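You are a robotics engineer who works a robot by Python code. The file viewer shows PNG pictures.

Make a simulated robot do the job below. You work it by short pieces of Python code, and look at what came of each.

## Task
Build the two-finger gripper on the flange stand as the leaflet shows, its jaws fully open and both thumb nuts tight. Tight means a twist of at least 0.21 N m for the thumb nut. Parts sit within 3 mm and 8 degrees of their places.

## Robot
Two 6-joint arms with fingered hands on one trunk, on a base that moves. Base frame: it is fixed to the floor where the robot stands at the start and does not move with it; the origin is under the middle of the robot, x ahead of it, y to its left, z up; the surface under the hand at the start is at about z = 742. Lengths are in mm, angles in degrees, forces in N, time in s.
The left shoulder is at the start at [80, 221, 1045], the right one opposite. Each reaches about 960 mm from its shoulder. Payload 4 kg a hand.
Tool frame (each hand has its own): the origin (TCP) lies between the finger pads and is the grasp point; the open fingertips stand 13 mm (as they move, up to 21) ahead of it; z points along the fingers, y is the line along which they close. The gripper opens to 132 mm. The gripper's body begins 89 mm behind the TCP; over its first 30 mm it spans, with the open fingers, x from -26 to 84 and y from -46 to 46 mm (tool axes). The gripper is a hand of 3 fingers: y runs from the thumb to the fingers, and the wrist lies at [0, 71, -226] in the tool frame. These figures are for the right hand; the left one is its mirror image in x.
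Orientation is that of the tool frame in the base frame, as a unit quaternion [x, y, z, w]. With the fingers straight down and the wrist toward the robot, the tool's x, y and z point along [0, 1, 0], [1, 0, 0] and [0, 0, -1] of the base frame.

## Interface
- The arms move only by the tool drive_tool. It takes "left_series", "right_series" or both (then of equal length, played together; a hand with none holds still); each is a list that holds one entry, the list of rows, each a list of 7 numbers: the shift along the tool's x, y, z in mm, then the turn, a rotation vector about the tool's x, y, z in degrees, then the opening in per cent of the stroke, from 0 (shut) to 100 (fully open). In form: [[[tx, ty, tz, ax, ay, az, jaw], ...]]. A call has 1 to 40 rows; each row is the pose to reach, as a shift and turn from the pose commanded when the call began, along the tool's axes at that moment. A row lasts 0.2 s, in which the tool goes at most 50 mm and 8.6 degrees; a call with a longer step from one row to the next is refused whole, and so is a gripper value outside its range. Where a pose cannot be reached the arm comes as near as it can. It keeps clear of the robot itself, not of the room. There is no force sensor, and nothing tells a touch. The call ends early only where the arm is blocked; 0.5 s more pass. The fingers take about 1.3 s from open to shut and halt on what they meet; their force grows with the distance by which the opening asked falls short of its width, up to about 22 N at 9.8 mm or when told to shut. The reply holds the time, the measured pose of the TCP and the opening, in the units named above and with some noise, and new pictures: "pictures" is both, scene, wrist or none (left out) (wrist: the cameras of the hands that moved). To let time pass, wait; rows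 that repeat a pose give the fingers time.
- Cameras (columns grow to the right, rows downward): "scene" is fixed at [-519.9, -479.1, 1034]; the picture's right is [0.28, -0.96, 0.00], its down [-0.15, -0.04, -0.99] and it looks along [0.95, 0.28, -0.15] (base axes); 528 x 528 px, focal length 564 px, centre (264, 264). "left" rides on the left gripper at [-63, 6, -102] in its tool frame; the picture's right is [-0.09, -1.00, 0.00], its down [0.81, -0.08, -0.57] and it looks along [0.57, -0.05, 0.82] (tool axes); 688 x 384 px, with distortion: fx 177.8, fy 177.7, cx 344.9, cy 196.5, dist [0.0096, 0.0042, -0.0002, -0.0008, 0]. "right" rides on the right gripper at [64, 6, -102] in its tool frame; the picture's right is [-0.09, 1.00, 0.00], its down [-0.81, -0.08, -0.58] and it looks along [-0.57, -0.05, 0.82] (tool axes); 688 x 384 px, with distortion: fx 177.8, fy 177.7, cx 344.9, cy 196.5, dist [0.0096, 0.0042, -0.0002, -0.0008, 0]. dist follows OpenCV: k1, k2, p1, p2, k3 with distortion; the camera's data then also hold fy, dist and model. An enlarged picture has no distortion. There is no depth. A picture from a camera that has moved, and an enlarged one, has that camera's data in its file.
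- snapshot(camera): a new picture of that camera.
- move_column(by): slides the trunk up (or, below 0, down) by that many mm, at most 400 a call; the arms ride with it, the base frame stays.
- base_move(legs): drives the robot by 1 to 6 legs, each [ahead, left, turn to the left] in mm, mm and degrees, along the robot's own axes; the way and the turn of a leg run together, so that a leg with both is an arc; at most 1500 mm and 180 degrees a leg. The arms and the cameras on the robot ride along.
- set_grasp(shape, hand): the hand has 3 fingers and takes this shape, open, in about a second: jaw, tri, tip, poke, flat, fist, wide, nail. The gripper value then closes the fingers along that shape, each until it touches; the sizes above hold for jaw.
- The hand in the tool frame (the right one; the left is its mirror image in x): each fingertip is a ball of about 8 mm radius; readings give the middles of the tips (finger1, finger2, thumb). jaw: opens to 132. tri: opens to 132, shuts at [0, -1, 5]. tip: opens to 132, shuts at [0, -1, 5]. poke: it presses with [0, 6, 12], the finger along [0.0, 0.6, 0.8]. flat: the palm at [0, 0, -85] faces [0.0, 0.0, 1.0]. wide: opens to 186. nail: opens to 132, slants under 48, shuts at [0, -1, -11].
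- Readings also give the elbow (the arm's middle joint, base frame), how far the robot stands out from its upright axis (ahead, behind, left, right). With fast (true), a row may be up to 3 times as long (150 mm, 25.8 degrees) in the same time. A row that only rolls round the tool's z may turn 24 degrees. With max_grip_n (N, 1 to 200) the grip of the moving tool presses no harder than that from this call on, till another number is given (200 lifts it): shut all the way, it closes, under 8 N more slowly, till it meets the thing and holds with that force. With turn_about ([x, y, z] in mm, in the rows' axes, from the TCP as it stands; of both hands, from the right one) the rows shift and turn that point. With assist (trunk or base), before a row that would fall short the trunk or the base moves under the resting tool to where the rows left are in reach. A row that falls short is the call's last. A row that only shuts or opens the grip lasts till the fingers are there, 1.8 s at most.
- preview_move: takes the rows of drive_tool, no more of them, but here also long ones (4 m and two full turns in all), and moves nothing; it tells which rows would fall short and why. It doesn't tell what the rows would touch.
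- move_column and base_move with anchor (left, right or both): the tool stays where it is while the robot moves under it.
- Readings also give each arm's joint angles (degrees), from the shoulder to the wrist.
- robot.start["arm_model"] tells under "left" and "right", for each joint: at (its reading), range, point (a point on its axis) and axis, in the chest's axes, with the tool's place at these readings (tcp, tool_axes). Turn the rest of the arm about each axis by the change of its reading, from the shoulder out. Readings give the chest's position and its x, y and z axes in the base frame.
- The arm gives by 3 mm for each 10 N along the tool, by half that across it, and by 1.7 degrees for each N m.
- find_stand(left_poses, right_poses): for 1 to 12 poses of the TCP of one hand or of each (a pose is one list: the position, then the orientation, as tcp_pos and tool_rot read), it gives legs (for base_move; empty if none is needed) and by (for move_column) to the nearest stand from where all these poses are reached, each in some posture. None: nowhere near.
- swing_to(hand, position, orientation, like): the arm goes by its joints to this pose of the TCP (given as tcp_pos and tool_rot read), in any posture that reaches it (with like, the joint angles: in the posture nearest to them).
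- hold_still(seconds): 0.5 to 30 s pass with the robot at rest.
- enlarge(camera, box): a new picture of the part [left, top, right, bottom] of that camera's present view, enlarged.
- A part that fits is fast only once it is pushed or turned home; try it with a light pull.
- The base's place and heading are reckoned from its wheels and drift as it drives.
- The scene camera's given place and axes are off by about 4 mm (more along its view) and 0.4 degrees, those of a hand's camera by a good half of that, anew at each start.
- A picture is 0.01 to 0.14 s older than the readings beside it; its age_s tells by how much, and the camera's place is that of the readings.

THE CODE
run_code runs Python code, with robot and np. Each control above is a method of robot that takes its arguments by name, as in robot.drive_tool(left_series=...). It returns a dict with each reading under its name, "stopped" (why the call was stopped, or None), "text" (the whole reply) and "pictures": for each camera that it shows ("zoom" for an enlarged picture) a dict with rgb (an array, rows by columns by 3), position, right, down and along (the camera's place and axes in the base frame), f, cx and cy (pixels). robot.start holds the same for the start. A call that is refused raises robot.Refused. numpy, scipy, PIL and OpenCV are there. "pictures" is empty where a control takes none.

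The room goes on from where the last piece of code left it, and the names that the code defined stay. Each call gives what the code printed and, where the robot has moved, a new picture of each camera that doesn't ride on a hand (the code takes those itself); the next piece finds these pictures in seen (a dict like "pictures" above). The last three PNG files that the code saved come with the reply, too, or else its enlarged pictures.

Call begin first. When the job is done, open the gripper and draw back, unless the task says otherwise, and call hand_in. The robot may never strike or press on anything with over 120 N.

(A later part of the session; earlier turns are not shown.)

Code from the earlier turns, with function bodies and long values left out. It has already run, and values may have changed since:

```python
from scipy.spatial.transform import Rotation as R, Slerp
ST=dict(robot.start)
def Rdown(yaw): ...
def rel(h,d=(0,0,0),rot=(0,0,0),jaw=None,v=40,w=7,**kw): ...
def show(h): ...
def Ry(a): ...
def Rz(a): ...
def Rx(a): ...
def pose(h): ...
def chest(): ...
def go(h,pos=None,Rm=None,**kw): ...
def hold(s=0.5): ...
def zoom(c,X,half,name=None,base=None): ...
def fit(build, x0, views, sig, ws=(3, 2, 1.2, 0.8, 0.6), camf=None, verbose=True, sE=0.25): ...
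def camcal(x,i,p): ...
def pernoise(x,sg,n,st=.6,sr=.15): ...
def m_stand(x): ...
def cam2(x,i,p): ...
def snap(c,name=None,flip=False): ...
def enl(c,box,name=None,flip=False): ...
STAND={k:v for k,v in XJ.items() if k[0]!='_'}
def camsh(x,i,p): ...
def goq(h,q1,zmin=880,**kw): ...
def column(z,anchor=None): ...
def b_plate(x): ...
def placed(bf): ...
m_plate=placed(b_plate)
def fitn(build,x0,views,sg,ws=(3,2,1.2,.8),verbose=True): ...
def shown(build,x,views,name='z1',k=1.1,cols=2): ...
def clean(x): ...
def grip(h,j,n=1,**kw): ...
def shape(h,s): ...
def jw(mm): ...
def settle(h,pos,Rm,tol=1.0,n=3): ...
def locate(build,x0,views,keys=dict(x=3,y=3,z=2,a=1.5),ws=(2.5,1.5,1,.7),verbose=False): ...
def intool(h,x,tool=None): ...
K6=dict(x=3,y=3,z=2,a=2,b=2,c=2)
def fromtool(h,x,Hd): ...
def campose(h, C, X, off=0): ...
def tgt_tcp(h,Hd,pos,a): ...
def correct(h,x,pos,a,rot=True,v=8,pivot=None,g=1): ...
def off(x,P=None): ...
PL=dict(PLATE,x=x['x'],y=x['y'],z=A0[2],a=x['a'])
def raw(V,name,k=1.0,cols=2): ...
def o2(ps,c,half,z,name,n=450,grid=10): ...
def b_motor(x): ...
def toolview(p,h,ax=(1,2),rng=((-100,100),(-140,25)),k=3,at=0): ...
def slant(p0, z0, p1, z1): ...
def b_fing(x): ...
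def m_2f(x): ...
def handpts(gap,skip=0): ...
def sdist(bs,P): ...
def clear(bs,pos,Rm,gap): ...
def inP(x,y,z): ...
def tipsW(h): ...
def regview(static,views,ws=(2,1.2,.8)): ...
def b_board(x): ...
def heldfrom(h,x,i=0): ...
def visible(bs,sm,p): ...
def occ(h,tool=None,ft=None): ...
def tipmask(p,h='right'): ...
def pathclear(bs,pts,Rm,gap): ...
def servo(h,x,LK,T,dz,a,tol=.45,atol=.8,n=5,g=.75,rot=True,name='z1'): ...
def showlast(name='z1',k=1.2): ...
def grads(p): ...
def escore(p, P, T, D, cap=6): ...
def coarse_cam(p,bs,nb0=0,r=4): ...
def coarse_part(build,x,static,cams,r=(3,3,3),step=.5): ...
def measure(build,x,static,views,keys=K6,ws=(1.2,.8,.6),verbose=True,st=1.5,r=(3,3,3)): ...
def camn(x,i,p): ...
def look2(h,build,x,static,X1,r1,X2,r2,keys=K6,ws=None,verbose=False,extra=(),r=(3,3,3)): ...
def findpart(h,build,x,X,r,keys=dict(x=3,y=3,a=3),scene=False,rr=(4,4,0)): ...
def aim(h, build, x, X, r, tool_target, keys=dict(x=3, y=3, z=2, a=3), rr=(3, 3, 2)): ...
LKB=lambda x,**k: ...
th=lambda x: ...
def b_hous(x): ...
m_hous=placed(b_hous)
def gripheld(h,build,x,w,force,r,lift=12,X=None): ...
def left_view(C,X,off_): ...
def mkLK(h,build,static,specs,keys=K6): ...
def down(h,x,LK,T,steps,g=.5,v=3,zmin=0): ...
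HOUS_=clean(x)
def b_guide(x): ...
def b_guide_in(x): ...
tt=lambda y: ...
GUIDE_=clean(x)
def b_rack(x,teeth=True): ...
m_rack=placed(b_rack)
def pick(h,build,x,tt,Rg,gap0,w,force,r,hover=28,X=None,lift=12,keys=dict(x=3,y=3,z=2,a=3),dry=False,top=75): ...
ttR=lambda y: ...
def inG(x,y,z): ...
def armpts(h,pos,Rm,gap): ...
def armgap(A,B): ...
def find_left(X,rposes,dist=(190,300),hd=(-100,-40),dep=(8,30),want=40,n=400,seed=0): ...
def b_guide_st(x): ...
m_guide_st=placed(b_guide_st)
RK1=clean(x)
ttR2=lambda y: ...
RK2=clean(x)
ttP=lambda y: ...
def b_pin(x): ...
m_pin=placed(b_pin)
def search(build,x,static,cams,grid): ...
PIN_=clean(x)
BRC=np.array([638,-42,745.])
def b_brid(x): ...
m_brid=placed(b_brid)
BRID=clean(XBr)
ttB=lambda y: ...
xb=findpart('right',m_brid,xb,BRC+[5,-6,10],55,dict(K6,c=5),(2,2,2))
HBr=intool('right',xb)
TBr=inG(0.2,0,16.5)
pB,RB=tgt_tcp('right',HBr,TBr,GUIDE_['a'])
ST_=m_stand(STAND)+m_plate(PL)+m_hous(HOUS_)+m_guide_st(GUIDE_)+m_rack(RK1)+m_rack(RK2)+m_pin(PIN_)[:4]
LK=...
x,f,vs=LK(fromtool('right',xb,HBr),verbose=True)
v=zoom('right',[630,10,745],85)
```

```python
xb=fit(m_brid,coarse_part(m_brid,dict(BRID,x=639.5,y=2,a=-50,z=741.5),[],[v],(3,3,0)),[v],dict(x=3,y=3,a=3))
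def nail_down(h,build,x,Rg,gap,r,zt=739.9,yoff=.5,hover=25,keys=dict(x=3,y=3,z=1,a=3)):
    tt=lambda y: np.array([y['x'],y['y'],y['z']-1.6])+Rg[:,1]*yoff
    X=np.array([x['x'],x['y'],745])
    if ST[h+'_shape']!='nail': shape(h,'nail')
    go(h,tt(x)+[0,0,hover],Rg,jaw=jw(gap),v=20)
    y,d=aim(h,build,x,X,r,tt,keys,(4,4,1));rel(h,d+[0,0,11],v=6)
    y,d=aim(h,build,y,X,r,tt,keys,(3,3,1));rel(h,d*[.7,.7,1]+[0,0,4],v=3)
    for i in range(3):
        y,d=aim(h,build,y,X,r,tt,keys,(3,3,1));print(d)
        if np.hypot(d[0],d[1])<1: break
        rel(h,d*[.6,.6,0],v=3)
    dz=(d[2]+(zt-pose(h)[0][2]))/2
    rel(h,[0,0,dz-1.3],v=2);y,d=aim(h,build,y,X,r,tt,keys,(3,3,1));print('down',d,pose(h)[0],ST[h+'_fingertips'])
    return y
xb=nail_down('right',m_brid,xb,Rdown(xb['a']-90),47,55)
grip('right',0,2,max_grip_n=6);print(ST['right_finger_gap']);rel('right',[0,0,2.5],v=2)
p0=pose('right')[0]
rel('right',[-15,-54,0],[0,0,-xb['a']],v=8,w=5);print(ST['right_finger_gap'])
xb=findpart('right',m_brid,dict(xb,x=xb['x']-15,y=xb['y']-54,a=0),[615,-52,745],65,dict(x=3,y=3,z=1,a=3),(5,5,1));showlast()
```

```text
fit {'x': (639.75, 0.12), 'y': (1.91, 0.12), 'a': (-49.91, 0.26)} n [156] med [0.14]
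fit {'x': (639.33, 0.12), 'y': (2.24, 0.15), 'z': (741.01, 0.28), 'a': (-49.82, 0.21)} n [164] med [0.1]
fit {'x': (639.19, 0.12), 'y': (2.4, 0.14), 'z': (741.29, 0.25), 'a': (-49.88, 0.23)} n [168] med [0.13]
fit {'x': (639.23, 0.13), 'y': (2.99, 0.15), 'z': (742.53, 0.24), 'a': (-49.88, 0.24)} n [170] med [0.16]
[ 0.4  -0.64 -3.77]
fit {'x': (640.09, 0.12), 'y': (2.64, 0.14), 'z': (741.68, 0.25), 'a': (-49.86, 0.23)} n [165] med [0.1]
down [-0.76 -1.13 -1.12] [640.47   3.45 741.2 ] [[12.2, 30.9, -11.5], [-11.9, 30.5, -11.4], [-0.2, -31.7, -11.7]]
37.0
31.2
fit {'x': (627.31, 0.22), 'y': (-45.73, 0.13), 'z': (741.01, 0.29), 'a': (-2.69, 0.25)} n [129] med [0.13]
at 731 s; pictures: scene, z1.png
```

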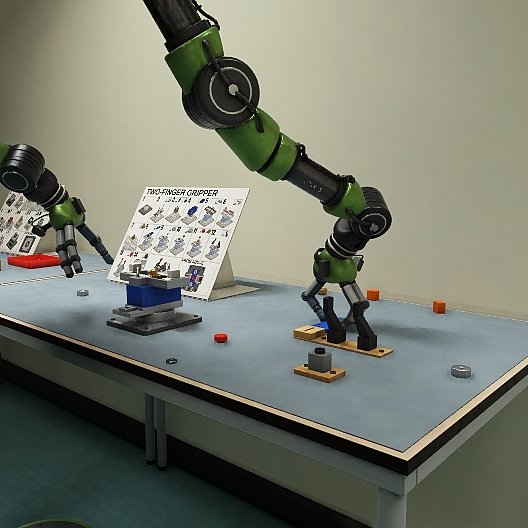

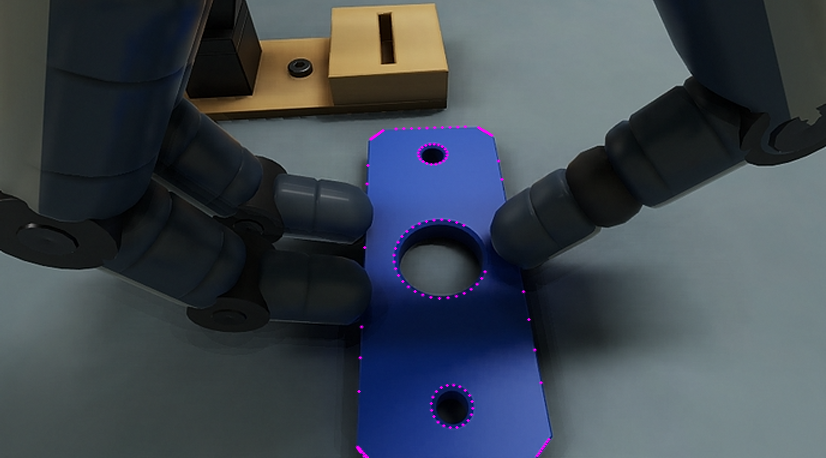

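```python
import inspect
show('right');show('left');print(chest());print(xb)
```

```text
right [627.02 -51.28 745.1 ] yaw -90.0 z [0.0, 0.0, -1.0] gap 31.2 q [ 25.2  23.8   0.   38.6  36.1 -83.2  54. ] t 731.3
left [379.59 402.69 852.5 ] yaw -151.4 z [0.224, -0.4, -0.889] gap 131.9 q [-39.4 -42.2   0.  115.4 -43.7 -41.9 -77.4] t 731.3
(array([ 118.21,  296.84, 1491.1 ]), array([[ 1.  , -0.01,  0.  ],
       [ 0.01,  1.  ,  0.  ],
       [-0.  , -0.  ,  1.  ]]))
{'x': np.float64(627.3105556834184), 'y': np.float64(-45.72862149757675), 'z': np.float64(741.0072610539181), 'a': np.float64(-2.6877103047044524), 'W': np.float64(39.847646807765656), 'h': np.float64(7.75969827301696), 'rh': np.float64(4.444770248608394), 'rc': np.float64(12.199910378904507)}
at 731 s; pictures: none, as the robot has not moved
```

```python
a=snap('right','a');b=snap('scene','b')
```

```text
at 731 s; pictures: a.png, b.png
```

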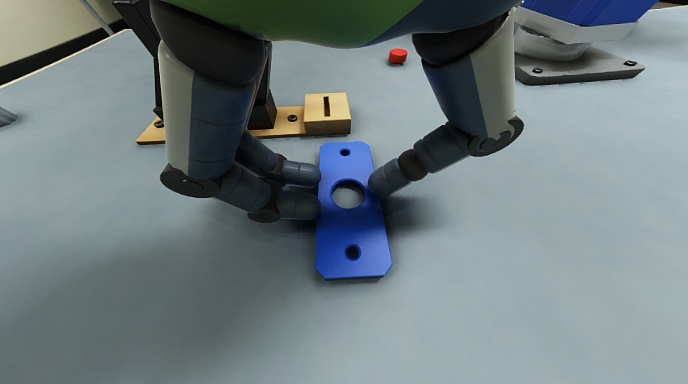

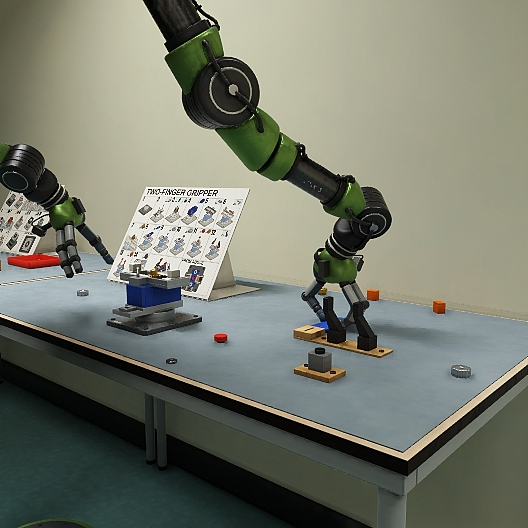

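```python
grip('right',jw(50),2);rel('right',[0,0,15],v=6)
X=np.array([627,-46,745.])
xb=findpart('right',m_brid,xb,X,60);print(xb)
p=snap('right');o2([p],[570,-55],75,756.5,'z2',n=700);showlast()
```

```text
fit {'x': (625.91, 0.13), 'y': (-45.83, 0.12), 'a': (-3.22, 0.25)} n [190] med [0.18]
{'x': np.float64(625.9101411339442), 'y': np.float64(-45.83215648983944), 'z': np.float64(741.0072610539181), 'a': np.float64(-3.2229890730229345), 'W': np.float64(39.847646807765656), 'h': np.float64(7.75969827301696), 'rh': np.float64(4.444770248608394), 'rc': np.float64(12.199910378904507)}
at 734 s; pictures: scene, z2.png, z1.png
```

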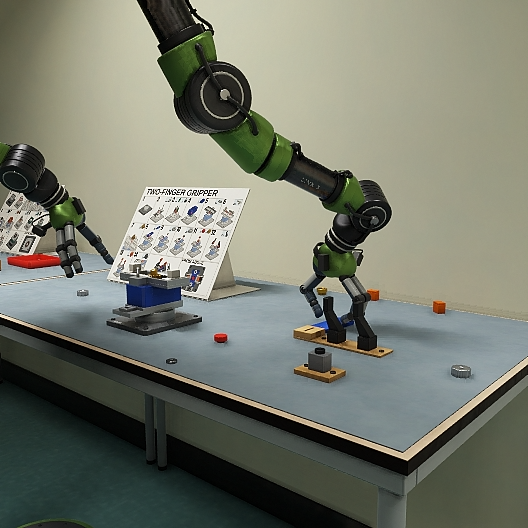

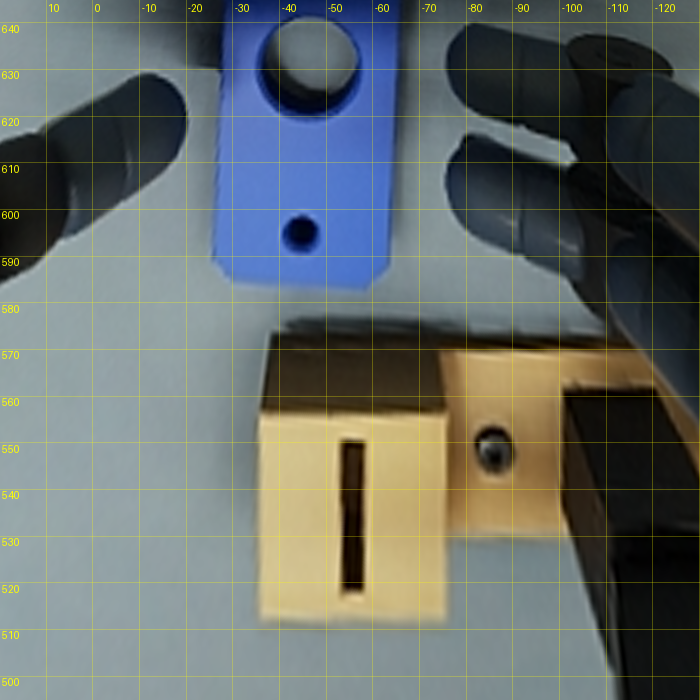

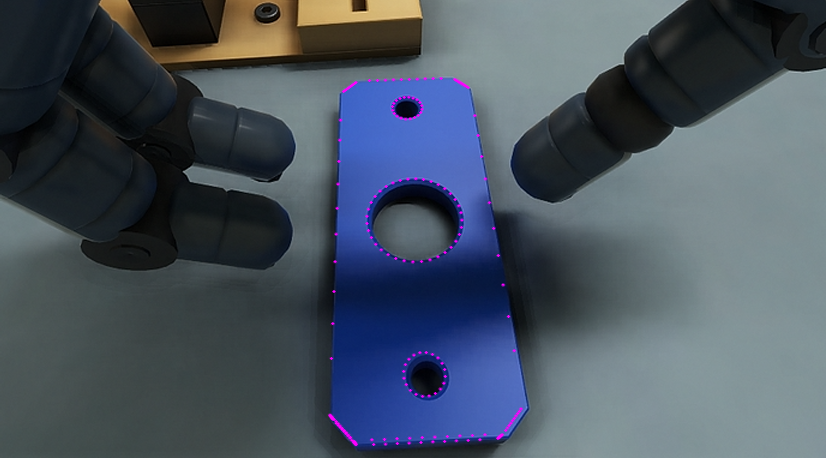

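```python
Rg=Rdown(-90-3)
xb=nail_down('right',m_brid,xb,Rg,47,60)
grip('right',0,2,max_grip_n=4);print(ST['right_finger_gap'],ST['right_fingertips'],pose('right')[0])
rel('right',[611.5-xb['x'],-54.5-xb['y'],0.5],[0,0,-xb['a']],v=4)
print(ST['right_finger_gap'],pose('right')[0])
xb=findpart('right',m_brid,dict(xb,x=611.5,y=-54.5,a=0),np.array([611,-55,745.]),60,rr=(6,6,0));showlast()
```

```text
fit {'x': (627.29, 0.14), 'y': (-46.78, 0.11), 'z': (742.03, 0.26), 'a': (-2.74, 0.23)} n [181] med [0.12]
fit {'x': (627.31, 0.14), 'y': (-46.49, 0.1), 'z': (741.27, 0.25), 'a': (-2.72, 0.22)} n [185] med [0.11]
fit {'x': (626.8, 0.14), 'y': (-46.95, 0.11), 'z': (741.92, 0.23), 'a': (-2.8, 0.22)} n [200] med [0.13]
[-1.34  0.16 -2.58]
fit {'x': (626.1, 0.14), 'y': (-46.07, 0.11), 'z': (741.56, 0.23), 'a': (-2.8, 0.23)} n [199] med [0.14]
[-1.18  0.33 -3.14]
fit {'x': (625.94, 0.13), 'y': (-46.2, 0.11), 'z': (741.56, 0.23), 'a': (-2.82, 0.22)} n [198] med [0.14]
[-1.02  0.01 -3.34]
fit {'x': (627.1, 0.13), 'y': (-45.37, 0.11), 'z': (741.27, 0.22), 'a': (-2.73, 0.23)} n [193] med [0.13]
down [1.91 1.75 0.17] [625.16 -47.62 739.5 ] [[11.8, 31.4, -9.8], [-11.9, 31.1, -11.2], [0.2, -32.7, -11.9]]
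36.3 [[12.3, 24.8, -11.0], [-11.3, 24.1, -10.9], [-0.7, -28.8, -12.5]] [626.56 -47.32 739.5 ]
36.2 [613.14 -55.76 740.5 ]
fit {'x': (613.02, 0.11), 'y': (-52.38, 0.11), 'a': (-1.37, 0.23)} n [183] med [0.14]
at 742 s; pictures: scene, z1.png
```

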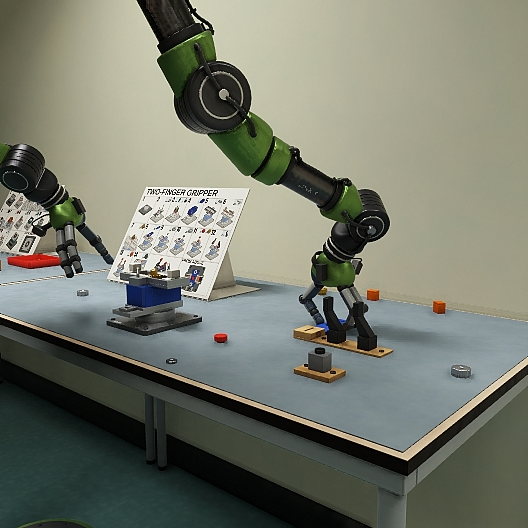

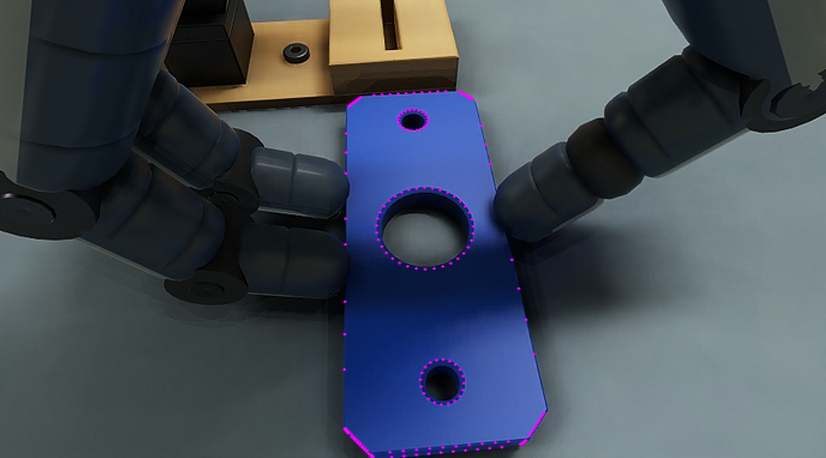

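```python
def pivot(h,piv,rv,d=(0,0,0),v=4,w=2.5,**kw):
    p,_=pose(h);Q=R.from_rotvec(np.radians(rv)).as_matrix();piv=np.array(piv,float)
    return rel(h,Q@(p-piv)+piv-p+np.array(d,float),rv,v=v,w=w,**kw)
pivot('right',[663,-52.4,741.5],[0,12,0],[0,0,1])
show('right');print(ST['right_fingertips'])
y=dict(xb,x=614,z=752.5,b=12,c=0)
y=findpart('right',m_brid,y,np.array([611,-55,755.]),60,K6,(3,3,4));showlast()
```

```text
right [610.86 -55.58 750.5 ] yaw -90.5 z [-0.209, -0.003, -0.978] gap 21.6 q [ 24.2  35.7   0.   17.6  32.1 -82.5  58.4] t 743.6
[[11.7, 18.3, -10.3], [-12.2, 18.4, -9.7], [0.2, -21.0, -11.4]]
fit {'x': (612.73, 0.31), 'y': (-50.61, 0.32), 'z': (750.93, 0.53), 'a': (-1.08, 0.46), 'b': (12.24, 0.75), 'c': (0.19, 1.72)} n [92] med [0.18]
at 744 s; pictures: scene, z1.png
```

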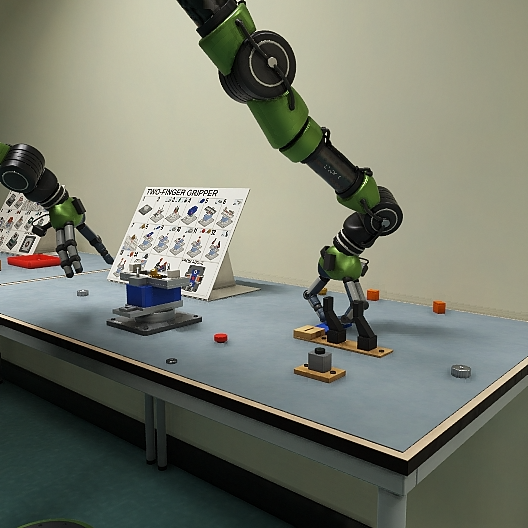

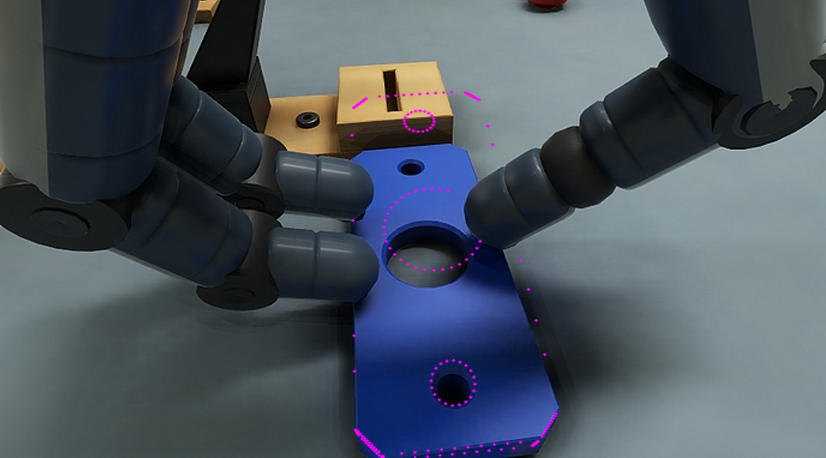

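```python
grip('right',jw(47),2);go('right',[613,-53,765],Rdown(-91),v=6,w=3)
import linecache
ks=[k for k in linecache.cache if not k.endswith('.py') or 'piece' in k or 'cell' in k];print(len(ks),ks[-12:])
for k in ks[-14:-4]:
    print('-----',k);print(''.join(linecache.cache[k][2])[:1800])
```

```text
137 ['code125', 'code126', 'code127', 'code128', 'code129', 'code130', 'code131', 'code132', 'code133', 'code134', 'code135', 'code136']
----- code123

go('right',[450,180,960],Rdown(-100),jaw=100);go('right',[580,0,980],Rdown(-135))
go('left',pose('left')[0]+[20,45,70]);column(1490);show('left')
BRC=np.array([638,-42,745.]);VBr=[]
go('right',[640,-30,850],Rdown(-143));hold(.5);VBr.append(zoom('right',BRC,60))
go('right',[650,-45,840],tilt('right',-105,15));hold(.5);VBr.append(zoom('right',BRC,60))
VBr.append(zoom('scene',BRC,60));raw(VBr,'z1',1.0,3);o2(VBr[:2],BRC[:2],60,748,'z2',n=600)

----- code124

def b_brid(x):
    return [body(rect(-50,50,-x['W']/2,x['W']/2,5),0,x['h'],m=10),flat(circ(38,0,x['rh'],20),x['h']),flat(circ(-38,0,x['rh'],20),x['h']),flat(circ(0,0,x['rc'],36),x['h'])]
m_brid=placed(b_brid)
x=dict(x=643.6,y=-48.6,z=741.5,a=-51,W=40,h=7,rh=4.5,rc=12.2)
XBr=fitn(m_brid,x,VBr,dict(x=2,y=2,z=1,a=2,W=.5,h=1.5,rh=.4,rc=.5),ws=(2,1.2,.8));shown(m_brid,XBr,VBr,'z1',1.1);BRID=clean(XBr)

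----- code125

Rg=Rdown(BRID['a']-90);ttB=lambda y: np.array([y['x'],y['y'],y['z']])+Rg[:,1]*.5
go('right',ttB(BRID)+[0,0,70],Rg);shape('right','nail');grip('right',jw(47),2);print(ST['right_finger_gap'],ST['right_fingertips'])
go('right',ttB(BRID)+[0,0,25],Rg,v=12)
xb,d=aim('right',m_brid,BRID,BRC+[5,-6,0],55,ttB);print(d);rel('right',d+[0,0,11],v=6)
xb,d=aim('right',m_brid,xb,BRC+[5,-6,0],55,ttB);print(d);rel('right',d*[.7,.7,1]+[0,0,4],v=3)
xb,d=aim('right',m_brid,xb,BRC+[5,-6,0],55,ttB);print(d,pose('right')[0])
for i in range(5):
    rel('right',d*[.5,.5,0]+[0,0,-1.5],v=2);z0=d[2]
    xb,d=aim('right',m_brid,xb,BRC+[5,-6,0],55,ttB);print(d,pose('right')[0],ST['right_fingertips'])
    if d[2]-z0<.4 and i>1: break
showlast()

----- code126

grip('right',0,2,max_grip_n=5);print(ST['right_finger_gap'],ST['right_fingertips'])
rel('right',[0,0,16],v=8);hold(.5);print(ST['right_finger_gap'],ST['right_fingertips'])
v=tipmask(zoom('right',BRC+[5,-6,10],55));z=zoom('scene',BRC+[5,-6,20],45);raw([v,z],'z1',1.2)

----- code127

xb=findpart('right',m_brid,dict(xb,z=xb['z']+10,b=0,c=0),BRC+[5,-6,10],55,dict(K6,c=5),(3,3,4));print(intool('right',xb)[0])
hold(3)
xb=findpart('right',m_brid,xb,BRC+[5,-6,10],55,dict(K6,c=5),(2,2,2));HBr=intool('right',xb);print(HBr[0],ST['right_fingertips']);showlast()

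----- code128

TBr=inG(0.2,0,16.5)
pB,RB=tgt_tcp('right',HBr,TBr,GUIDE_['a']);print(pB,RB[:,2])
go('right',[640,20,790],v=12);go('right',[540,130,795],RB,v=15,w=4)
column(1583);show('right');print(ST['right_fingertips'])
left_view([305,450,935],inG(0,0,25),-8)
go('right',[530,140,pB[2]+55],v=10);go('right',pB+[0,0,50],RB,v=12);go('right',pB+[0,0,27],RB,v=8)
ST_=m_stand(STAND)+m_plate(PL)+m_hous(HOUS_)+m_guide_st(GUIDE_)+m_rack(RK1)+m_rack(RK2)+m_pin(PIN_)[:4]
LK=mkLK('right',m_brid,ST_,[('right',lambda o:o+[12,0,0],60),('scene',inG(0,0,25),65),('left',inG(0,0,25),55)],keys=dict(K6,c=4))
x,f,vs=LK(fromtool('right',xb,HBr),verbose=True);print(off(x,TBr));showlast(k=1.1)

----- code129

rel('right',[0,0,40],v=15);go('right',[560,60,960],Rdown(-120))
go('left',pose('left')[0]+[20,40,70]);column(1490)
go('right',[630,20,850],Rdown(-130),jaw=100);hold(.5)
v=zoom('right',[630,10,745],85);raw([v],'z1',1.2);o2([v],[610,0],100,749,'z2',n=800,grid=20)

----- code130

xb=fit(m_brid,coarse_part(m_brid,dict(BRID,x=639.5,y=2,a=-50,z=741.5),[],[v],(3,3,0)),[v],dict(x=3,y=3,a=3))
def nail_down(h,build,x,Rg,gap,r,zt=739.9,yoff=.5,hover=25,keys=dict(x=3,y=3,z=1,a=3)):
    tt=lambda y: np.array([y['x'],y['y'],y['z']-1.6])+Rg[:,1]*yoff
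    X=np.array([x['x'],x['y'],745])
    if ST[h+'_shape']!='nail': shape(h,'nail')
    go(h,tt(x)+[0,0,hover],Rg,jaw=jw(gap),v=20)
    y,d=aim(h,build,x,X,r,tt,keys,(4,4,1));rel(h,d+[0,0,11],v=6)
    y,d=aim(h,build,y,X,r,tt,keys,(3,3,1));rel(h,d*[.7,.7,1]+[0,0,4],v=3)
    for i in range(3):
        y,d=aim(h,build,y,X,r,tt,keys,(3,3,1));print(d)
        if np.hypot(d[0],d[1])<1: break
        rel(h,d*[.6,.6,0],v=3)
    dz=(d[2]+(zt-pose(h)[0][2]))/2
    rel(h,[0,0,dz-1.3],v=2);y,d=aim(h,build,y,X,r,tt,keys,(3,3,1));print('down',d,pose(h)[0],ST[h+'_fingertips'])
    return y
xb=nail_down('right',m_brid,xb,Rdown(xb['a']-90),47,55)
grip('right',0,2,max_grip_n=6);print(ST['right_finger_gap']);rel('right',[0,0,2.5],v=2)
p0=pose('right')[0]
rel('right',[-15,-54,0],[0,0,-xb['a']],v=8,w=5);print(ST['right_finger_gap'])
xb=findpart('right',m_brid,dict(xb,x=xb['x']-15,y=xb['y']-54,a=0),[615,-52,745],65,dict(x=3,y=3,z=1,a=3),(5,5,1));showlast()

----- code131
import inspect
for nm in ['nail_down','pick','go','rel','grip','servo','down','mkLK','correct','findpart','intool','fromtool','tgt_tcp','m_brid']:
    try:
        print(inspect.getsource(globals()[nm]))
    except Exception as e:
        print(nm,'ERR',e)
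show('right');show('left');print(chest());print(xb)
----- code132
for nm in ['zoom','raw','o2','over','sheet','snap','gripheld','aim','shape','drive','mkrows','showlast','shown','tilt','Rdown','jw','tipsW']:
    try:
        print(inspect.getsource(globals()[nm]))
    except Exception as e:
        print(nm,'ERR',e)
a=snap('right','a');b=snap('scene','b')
at 747 s; pictures: scene
```

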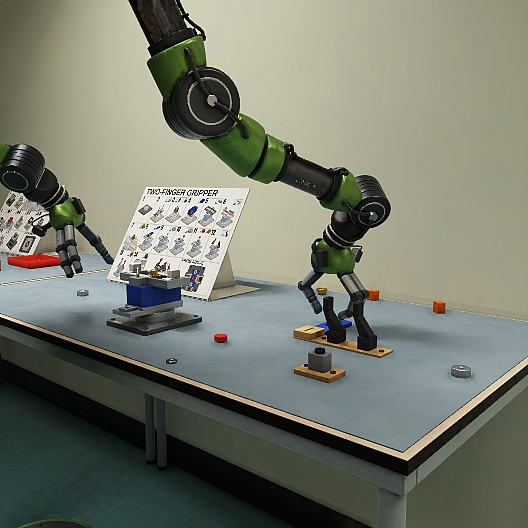

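```python
X=np.array([612,-53,745.])
xb=findpart('right',m_brid,dict(xb,x=613,y=-52.4,a=-1.4),X,60,dict(x=3,y=3,z=1,a=3),(5,5,1))
Rg=Rdown(xb['a']-90)
xb=nail_down('right',m_brid,xb,Rg,47,60,hover=20)
ttB=lambda y: np.array([y['x'],y['y'],y['z']])+Rg[:,1]*.5
xb,d=aim('right',m_brid,xb,X,60,ttB,dict(x=3,y=3,z=1,a=3),(2,2,1));print(d)
for i in range(4):
    rel('right',d*[.5,.5,0]+[0,0,-1.5],v=2);z0=d[2]
    xb,d=aim('right',m_brid,xb,X,60,ttB,dict(x=3,y=3,z=1,a=3),(2,2,1));print(d,pose('right')[0],ST['right_fingertips'])
    if d[2]-z0<.4 and i>0: break
showlast();print(xb)
```

```text
fit {'x': (613.91, 0.16), 'y': (-52.5, 0.1), 'z': (740.46, 0.28), 'a': (1.03, 0.22)} n [178] med [0.12]
fit {'x': (613.13, 0.13), 'y': (-51.06, 0.1), 'z': (741.87, 0.24), 'a': (0.88, 0.21)} n [200] med [0.11]
fit {'x': (612.53, 0.13), 'y': (-52.5, 0.11), 'z': (742.04, 0.23), 'a': (0.86, 0.21)} n [200] med [0.12]
fit {'x': (613.76, 0.12), 'y': (-53.48, 0.11), 'z': (742.64, 0.21), 'a': (0.87, 0.22)} n [196] med [0.12]
[ 1.95 -3.11 -2.06]
fit {'x': (612.53, 0.14), 'y': (-51.11, 0.11), 'z': (740.6, 0.24), 'a': (0.88, 0.22)} n [200] med [0.13]
[-0.15  2.16 -2.9 ]
fit {'x': (611.66, 0.13), 'y': (-52.9, 0.11), 'z': (741.07, 0.22), 'a': (0.9, 0.22)} n [200] med [0.13]
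[-1.38 -1.76 -4.13]
fit {'x': (613.52, 0.13), 'y': (-52.08, 0.1), 'z': (741.42, 0.21), 'a': (0.83, 0.21)} n [200] med [0.12]
down [1.56 0.09 0.52] [611.97 -52.67 739.3 ] [[12.6, 31.1, -10.0], [-11.8, 31.0, -10.1], [-0.2, -32.4, -12.1]]
fit {'x': (613.52, 0.14), 'y': (-52.06, 0.11), 'z': (741.44, 0.21), 'a': (0.87, 0.23)} n [190] med [0.13]
[1.56 0.1  2.14]
fit {'x': (613.0, 0.13), 'y': (-52.43, 0.11), 'z': (741.75, 0.21), 'a': (0.89, 0.22)} n [200] med [0.13]
[ 0.77 -0.38  2.45] [612.24 -52.55 739.3 ] [[12.0, 30.7, -11.2], [-11.9, 30.5, -11.2], [-0.2, -32.4, -12.1]]
fit {'x': (613.34, 0.13), 'y': (-52.27, 0.11), 'z': (742.58, 0.21), 'a': (0.94, 0.23)} n [194] med [0.13]
[ 1.13 -0.54  3.18] [612.21 -52.23 739.4 ] [[12.1, 31.4, -10.6], [-12.6, 31.8, -10.5], [-0.2, -32.4, -12.1]]
fit {'x': (613.14, 0.13), 'y': (-52.31, 0.11), 'z': (741.81, 0.22), 'a': (0.84, 0.22)} n [196] med [0.13]
[ 0.96 -1.12  2.51] [612.19 -51.69 739.3 ] [[12.1, 31.0, -11.0], [-12.2, 31.0, -10.9], [0.2, -31.8, -12.8]]
{'x': np.float64(613.1353489272554), 'y': np.float64(-52.311049574085864), 'z': np.float64(741.8086504823681), 'a': np.float64(0.8434134487083282), 'W': np.float64(39.847646807765656), 'h': np.float64(7.75969827301696), 'rh': np.float64(4.444770248608394), 'rc': np.float64(12.199910378904507)}
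at 754 s; pictures: scene, z1.png
```

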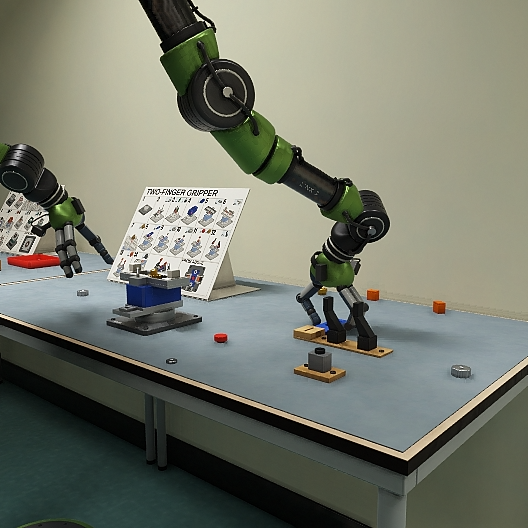

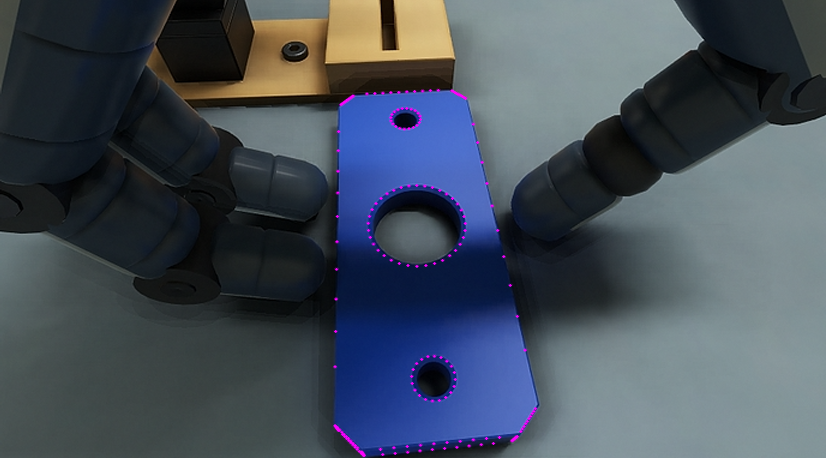

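```python
grip('right',0,2,max_grip_n=5);print(ST['right_finger_gap'],ST['right_fingertips'],pose('right')[0])
rel('right',[0,0,24],v=8);g=ST['right_finger_gap'];print(g,pose('right')[0])
y=findpart('right',m_brid,dict(xb,z=pose('right')[0][2]+1,b=0,c=0),X+[0,0,18],60,dict(K6,c=5),(3,3,4));showlast()
print(ST['right_finger_gap'])
held=ST['right_finger_gap']>32 and y['z']>756
if held:
    rel('right',[594-y['x'],0,max(0,759-y['z'])],v=7)
    y=findpart('right',m_brid,dict(y,x=594,z=max(y['z'],759)),X+[-18,0,18],60,dict(K6,c=5),(3,3,3));showlast('z2');print(ST['right_finger_gap'])
```

```text
37.7 [[11.6, 24.9, -11.0], [-11.9, 23.3, -10.9], [0.8, -31.4, -13.3]] [612.18 -50.93 739.2 ]
36.9 [613.59 -52.38 757.5 ]
fit {'x': (613.98, 0.17), 'y': (-47.74, 0.11), 'z': (759.47, 0.34), 'a': (0.9, 0.22), 'b': (0.29, 0.39), 'c': (-2.65, 0.83)} n [185] med [0.08]
36.9
fit {'x': (594.64, 0.17), 'y': (-49.49, 0.11), 'z': (760.31, 0.34), 'a': (0.83, 0.23), 'b': (0.37, 0.39), 'c': (-2.9, 0.85)} n [193] med [0.1]
36.9
at 758 s; pictures: scene, z1.png, z2.png
```

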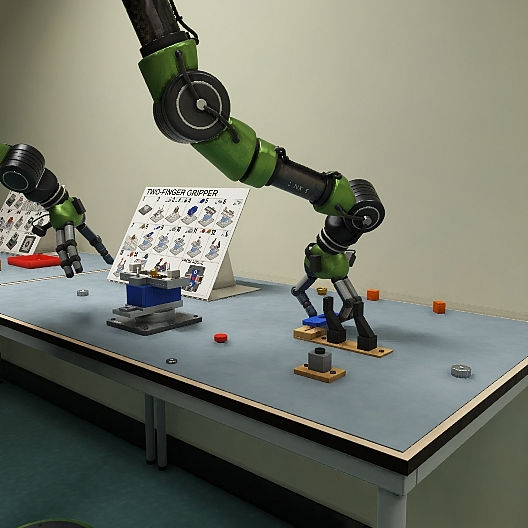

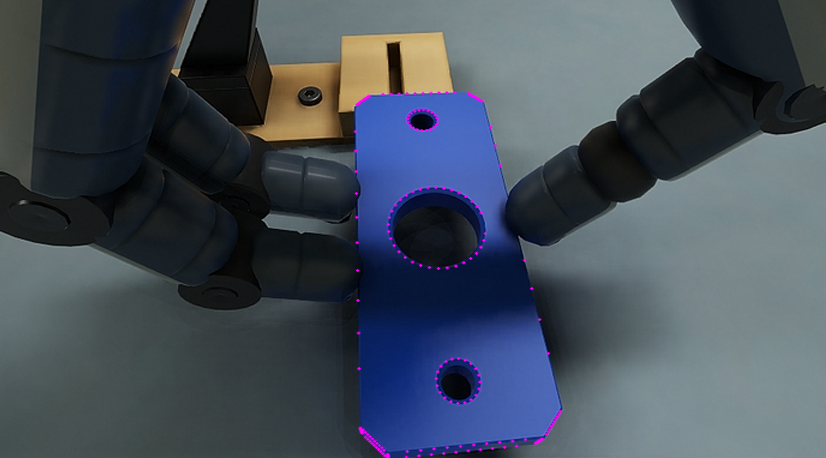

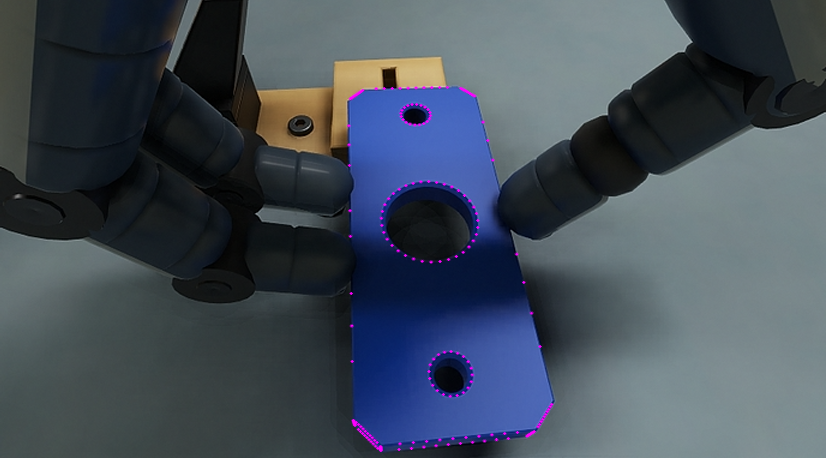

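```python
pivot('right',[556,-50,760],[2,9.3,0],[0,-3,-3],v=4,w=3.2)
print(ST['right_finger_gap'],pose('right')[0])
y=findpart('right',m_brid,dict(y,x=594,y=-52.5,z=750.6,b=9.5,c=0),X+[-18,0,10],60,dict(K6,c=5),(3,3,3));showlast()
grip('right',jw(47),3);rel('right',[0,0,20],v=6)
y=findpart('right',m_brid,y,X+[-18,0,10],60,dict(K6,c=5),(3,3,3));showlast('z2')
```

```text
36.9 [593.98 -56.8  748.9 ]
fit {'x': (595.97, 0.23), 'y': (-52.16, 0.12), 'z': (751.3, 0.32), 'a': (1.16, 0.23), 'b': (10.06, 0.39), 'c': (-0.44, 0.83)} n [178] med [0.11]
fit {'x': (595.63, 0.23), 'y': (-52.49, 0.12), 'z': (751.57, 0.36), 'a': (1.17, 0.24), 'b': (10.01, 0.45), 'c': (-0.25, 0.99)} n [161] med [0.08]
at 762 s; pictures: scene, z1.png, z2.png
```

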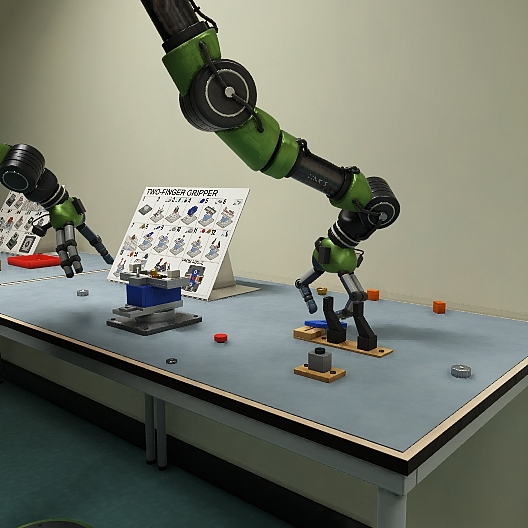

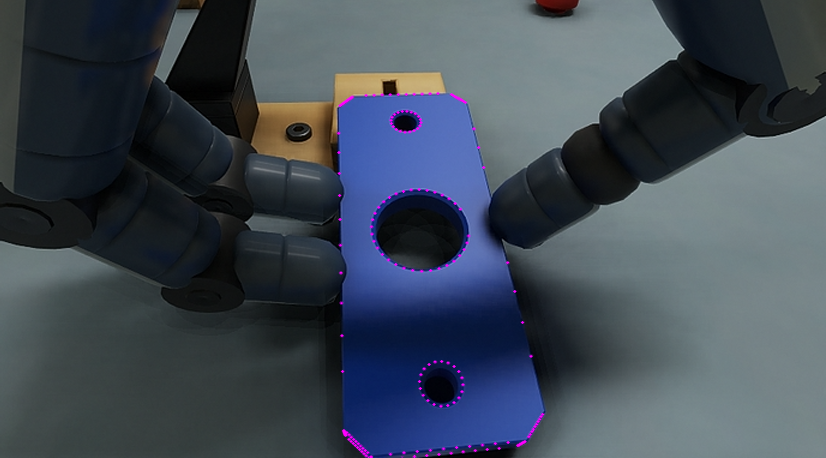

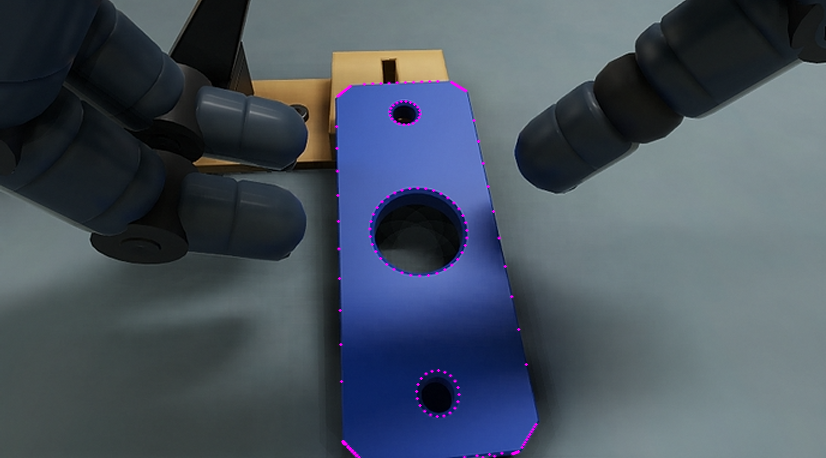

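```python
xb=clean(y)
def Rp_(x): return Rz(x['a'])@Ry(x.get('b',0))@Rx(x.get('c',0))
def org(x): return np.array([x['x'],x['y'],x['z']])
RgB=lambda y: Rz(y['a'])@Ry(y['b'])@Rdown(-90)
ttB=lambda y: org(y)+Rz(y['a'])@Ry(y['b'])@np.array([-2,0,8.7])
go('right',ttB(xb)+[12,0,95],RgB(xb),v=25)
shape('right','jaw');grip('right',jw(54),2);print(ST['right_fingertips'])
KB=dict(x=3,y=3,z=2,a=3,b=.5)
X=org(xb)
go('right',ttB(xb)+[4,0,28],RgB(xb),v=15)
y,d=aim('right',m_brid,dict(xb,c=0),X,60,ttB,KB,(4,4,2));print(d);rel('right',d+[1,0,7],v=6)
y,d=aim('right',m_brid,y,X,60,ttB,KB);print(d);rel('right',d*[.7,.7,1],v=3)
for i in range(3):
    y,d=aim('right',m_brid,y,X,60,ttB,KB);print(d)
    if np.linalg.norm(d)<1.0: break
    rel('right',d*.7,v=3)
showlast();show('right')
```

```text
[[12.0, 35.9, 5.0], [-12.5, 35.0, 5.0], [0.6, -36.3, 4.4]]
fit {'x': (596.61, 0.2), 'y': (-52.39, 0.1), 'z': (750.82, 0.35), 'a': (1.28, 0.22), 'b': (9.93, 0.36)} n [174] med [0.08]
[ -1.68   1.47 -29.67]
fit {'x': (595.53, 0.18), 'y': (-52.83, 0.1), 'z': (751.84, 0.29), 'a': (1.25, 0.21), 'b': (9.96, 0.32)} n [199] med [0.07]
[-0.98  0.74 -4.45]
fit {'x': (595.83, 0.18), 'y': (-53.08, 0.1), 'z': (752.68, 0.29), 'a': (1.16, 0.22), 'b': (9.95, 0.33)} n [195] med [0.07]
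[-0.04 -0.43 -1.1 ]
fit {'x': (595.8, 0.18), 'y': (-53.02, 0.11), 'z': (752.71, 0.29), 'a': (1.12, 0.22), 'b': (9.91, 0.33)} n [195] med [0.09]
[-0.25 -0.23 -0.98]
fit {'x': (595.77, 0.18), 'y': (-53.0, 0.1), 'z': (752.66, 0.29), 'a': (1.17, 0.22), 'b': (9.93, 0.32)} n [196] med [0.06]
[-0.28 -0.21 -1.02]
right [593.93 -52.77 761.8 ] yaw -88.7 z [-0.174, -0.007, -0.985] gap 54.4 q [ 24.7  23.6   0.   41.7  31.4 -92.5  61.8] t 771.1
at 771 s; pictures: scene, z1.png
```

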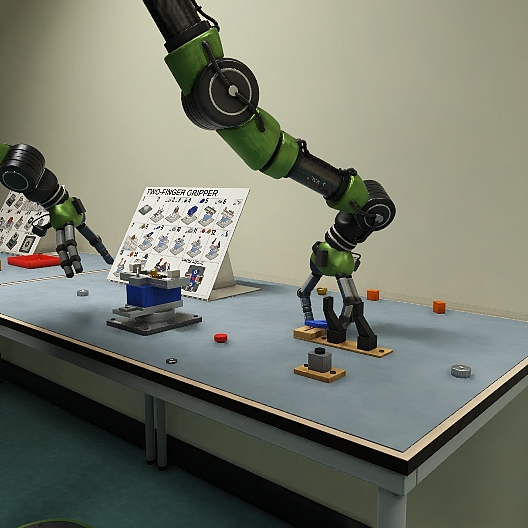

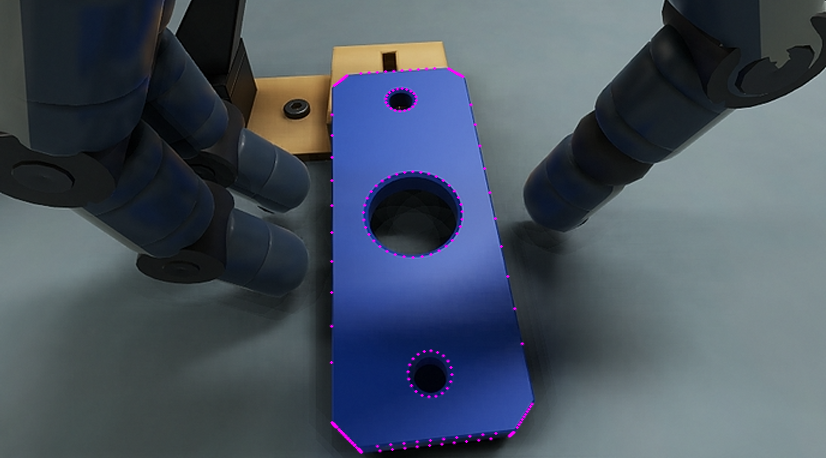

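```python
rel('right',[-4.5,0,0.3],v=3)
y,d=aim('right',m_brid,y,X,60,ttB,KB);print(d,intool('right',y)[0])
grip('right',jw(45));grip('right',0,3,max_grip_n=12);print(ST['right_finger_gap'],ST['right_fingertips'])
rel('right',[0,0,16],v=4);hold(.5)
xb=findpart('right',m_brid,dict(y,z=y['z']+14),X+[0,0,14],60,dict(K6,c=5),(3,3,3));HBr=intool('right',xb);print(HBr[0],ST['right_finger_gap']);showlast()
```

```text
fit {'x': (594.69, 0.16), 'y': (-53.1, 0.1), 'z': (750.96, 0.28), 'a': (1.31, 0.21), 'b': (9.81, 0.32)} n [173] med [0.05]
[ 4.21  0.66 -0.63] [ 6.31 -0.6   8.57]
36.0 [[12.7, 25.6, 6.4], [-12.4, 25.9, 5.4], [0.7, -25.6, 3.5]]
fit {'x': (595.77, 0.18), 'y': (-51.72, 0.12), 'z': (769.08, 0.33), 'a': (1.06, 0.23), 'b': (10.47, 0.43), 'c': (1.52, 0.96)} n [173] med [0.05]
[ 7.16 -1.11  8.1 ] 35.9
at 776 s; pictures: scene, z1.png
```

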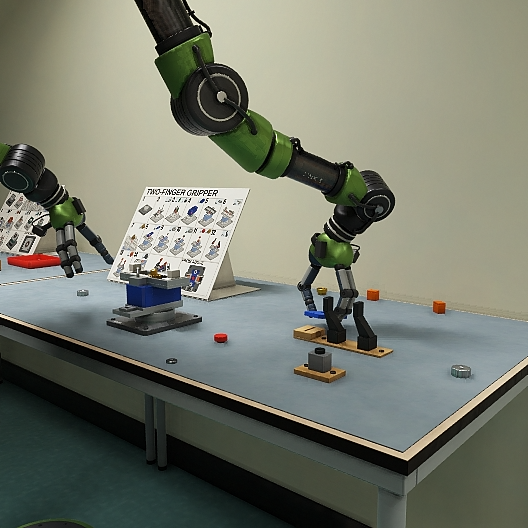

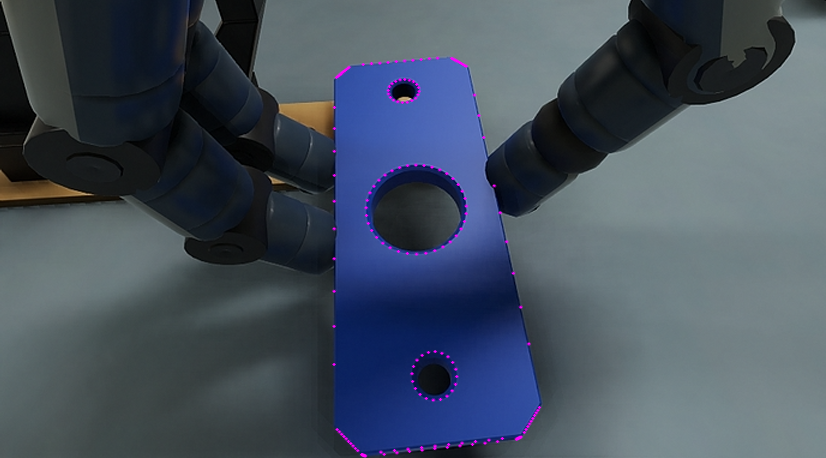

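```python
TBr=inG(0.2,0,16.5)
pB,RB=tgt_tcp('right',HBr,TBr,GUIDE_['a']);print(pB,RB[:,2],GUIDE_['a'])
go('right',[600,20,780],v=10);print(ST['right_finger_gap'])
go('right',[560,110,775],RB,v=12,w=3);print(ST['right_finger_gap'],ST['right_fingertips'])
x=fromtool('right',xb,HBr)
xb=findpart('right',m_brid,x,org(x),60,dict(K6,c=5),(3,3,3));print(intool('right',xb)[0]);showlast()
```

```text
[410.33 242.25 849.11] [ 0.01 -0.03 -1.  ] -0.45
35.5
35.5 [[11.9, 26.4, 4.9], [-12.4, 25.9, 5.4], [-0.4, -25.3, 4.7]]
fit {'x': (567.91, 0.14), 'y': (111.7, 0.12), 'z': (769.87, 0.38), 'a': (-0.21, 0.23), 'b': (-1.46, 0.45), 'c': (-0.92, 0.97)} n [170] med [0.05]
[ 6.5  -0.68  7.59]
at 781 s; pictures: scene, z1.png
```

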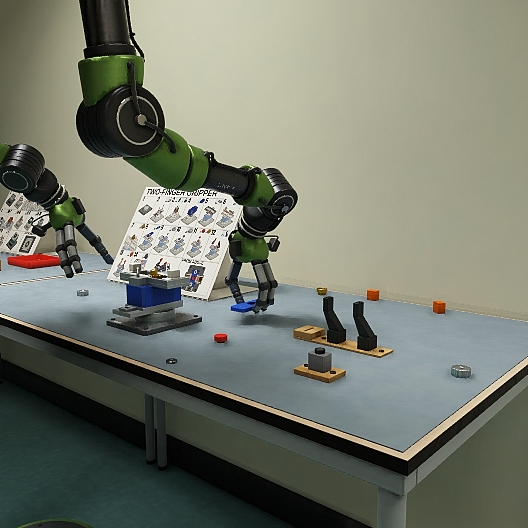

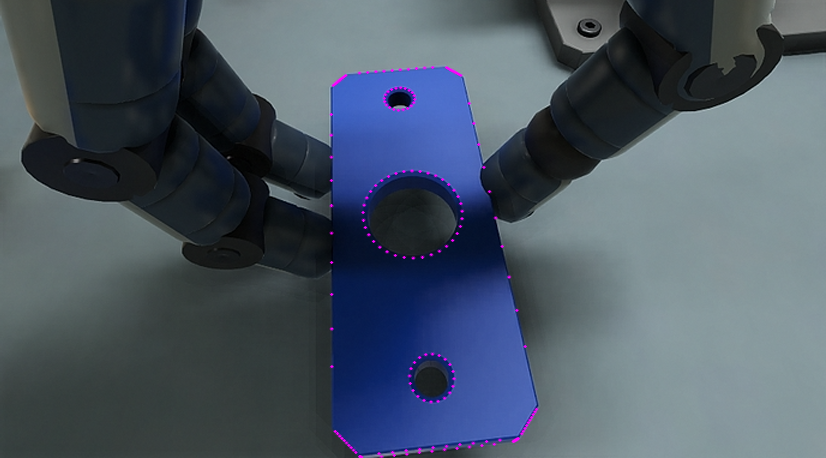

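```python
HBr=intool('right',xb);pB,RB=tgt_tcp('right',HBr,TBr,GUIDE_['a']);print(pB,RB[:,2])
column(1583);show('right')
left_view([305,450,935],inG(0,0,25),-8)
go('right',[530,140,pB[2]+55],v=10);print(ST['right_finger_gap'])
assert ST['right_finger_gap']>33
go('right',pB+[0,0,50],RB,v=12);print(ST['right_finger_gap'])
assert ST['right_finger_gap']>33
go('right',pB+[0,0,29],RB,v=8)
LK=mkLK('right',m_brid,ST_,[('right',lambda o:o+[12,0,0],60),('scene',inG(0,0,25),65),('left',inG(0,0,25),55)],keys=dict(K6,c=4))
x,f,vs=LK(fromtool('right',xb,HBr),verbose=True);print(off(x,TBr));showlast(k=1.1)
```

```text
[411.15 242.57 848.73] [-0.01 -0.01 -1.  ]
right [559.6  109.96 870.  ] yaw -90.2 z [0.014, -0.028, -1.0] gap 35.5 q [  5.2  -0.6   0.   78.2  38.7 -82.4  78.2] t 782.4
left [360.28 361.23 874.5 ] yaw -151.5 z [0.213, -0.402, -0.89] gap 131.9 q [-61.4 -34.6   0.  100.  -53.2 -52.7 -51.4] t 783.7
35.5
35.5
fit {'x': (417.23, 0.1), 'y': (242.44, 0.14), 'z': (869.4, 0.09), 'a': (-0.74, 0.18), 'b': (1.05, 0.12), 'c': (0.07, 0.32)} n [589, 978, 782] med [0.19, 0.18, 0.16]
  cam shifts [array([ 0.57, -0.97, -1.2 ]), array([-0.59, -0.28,  0.03]), array([-0.39,  0.88, -0.51])]
(array([-0.33, -0.66, 28.36]), array([-0.74,  1.05,  0.07]))
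at 790 s; pictures: scene, z1.png
```

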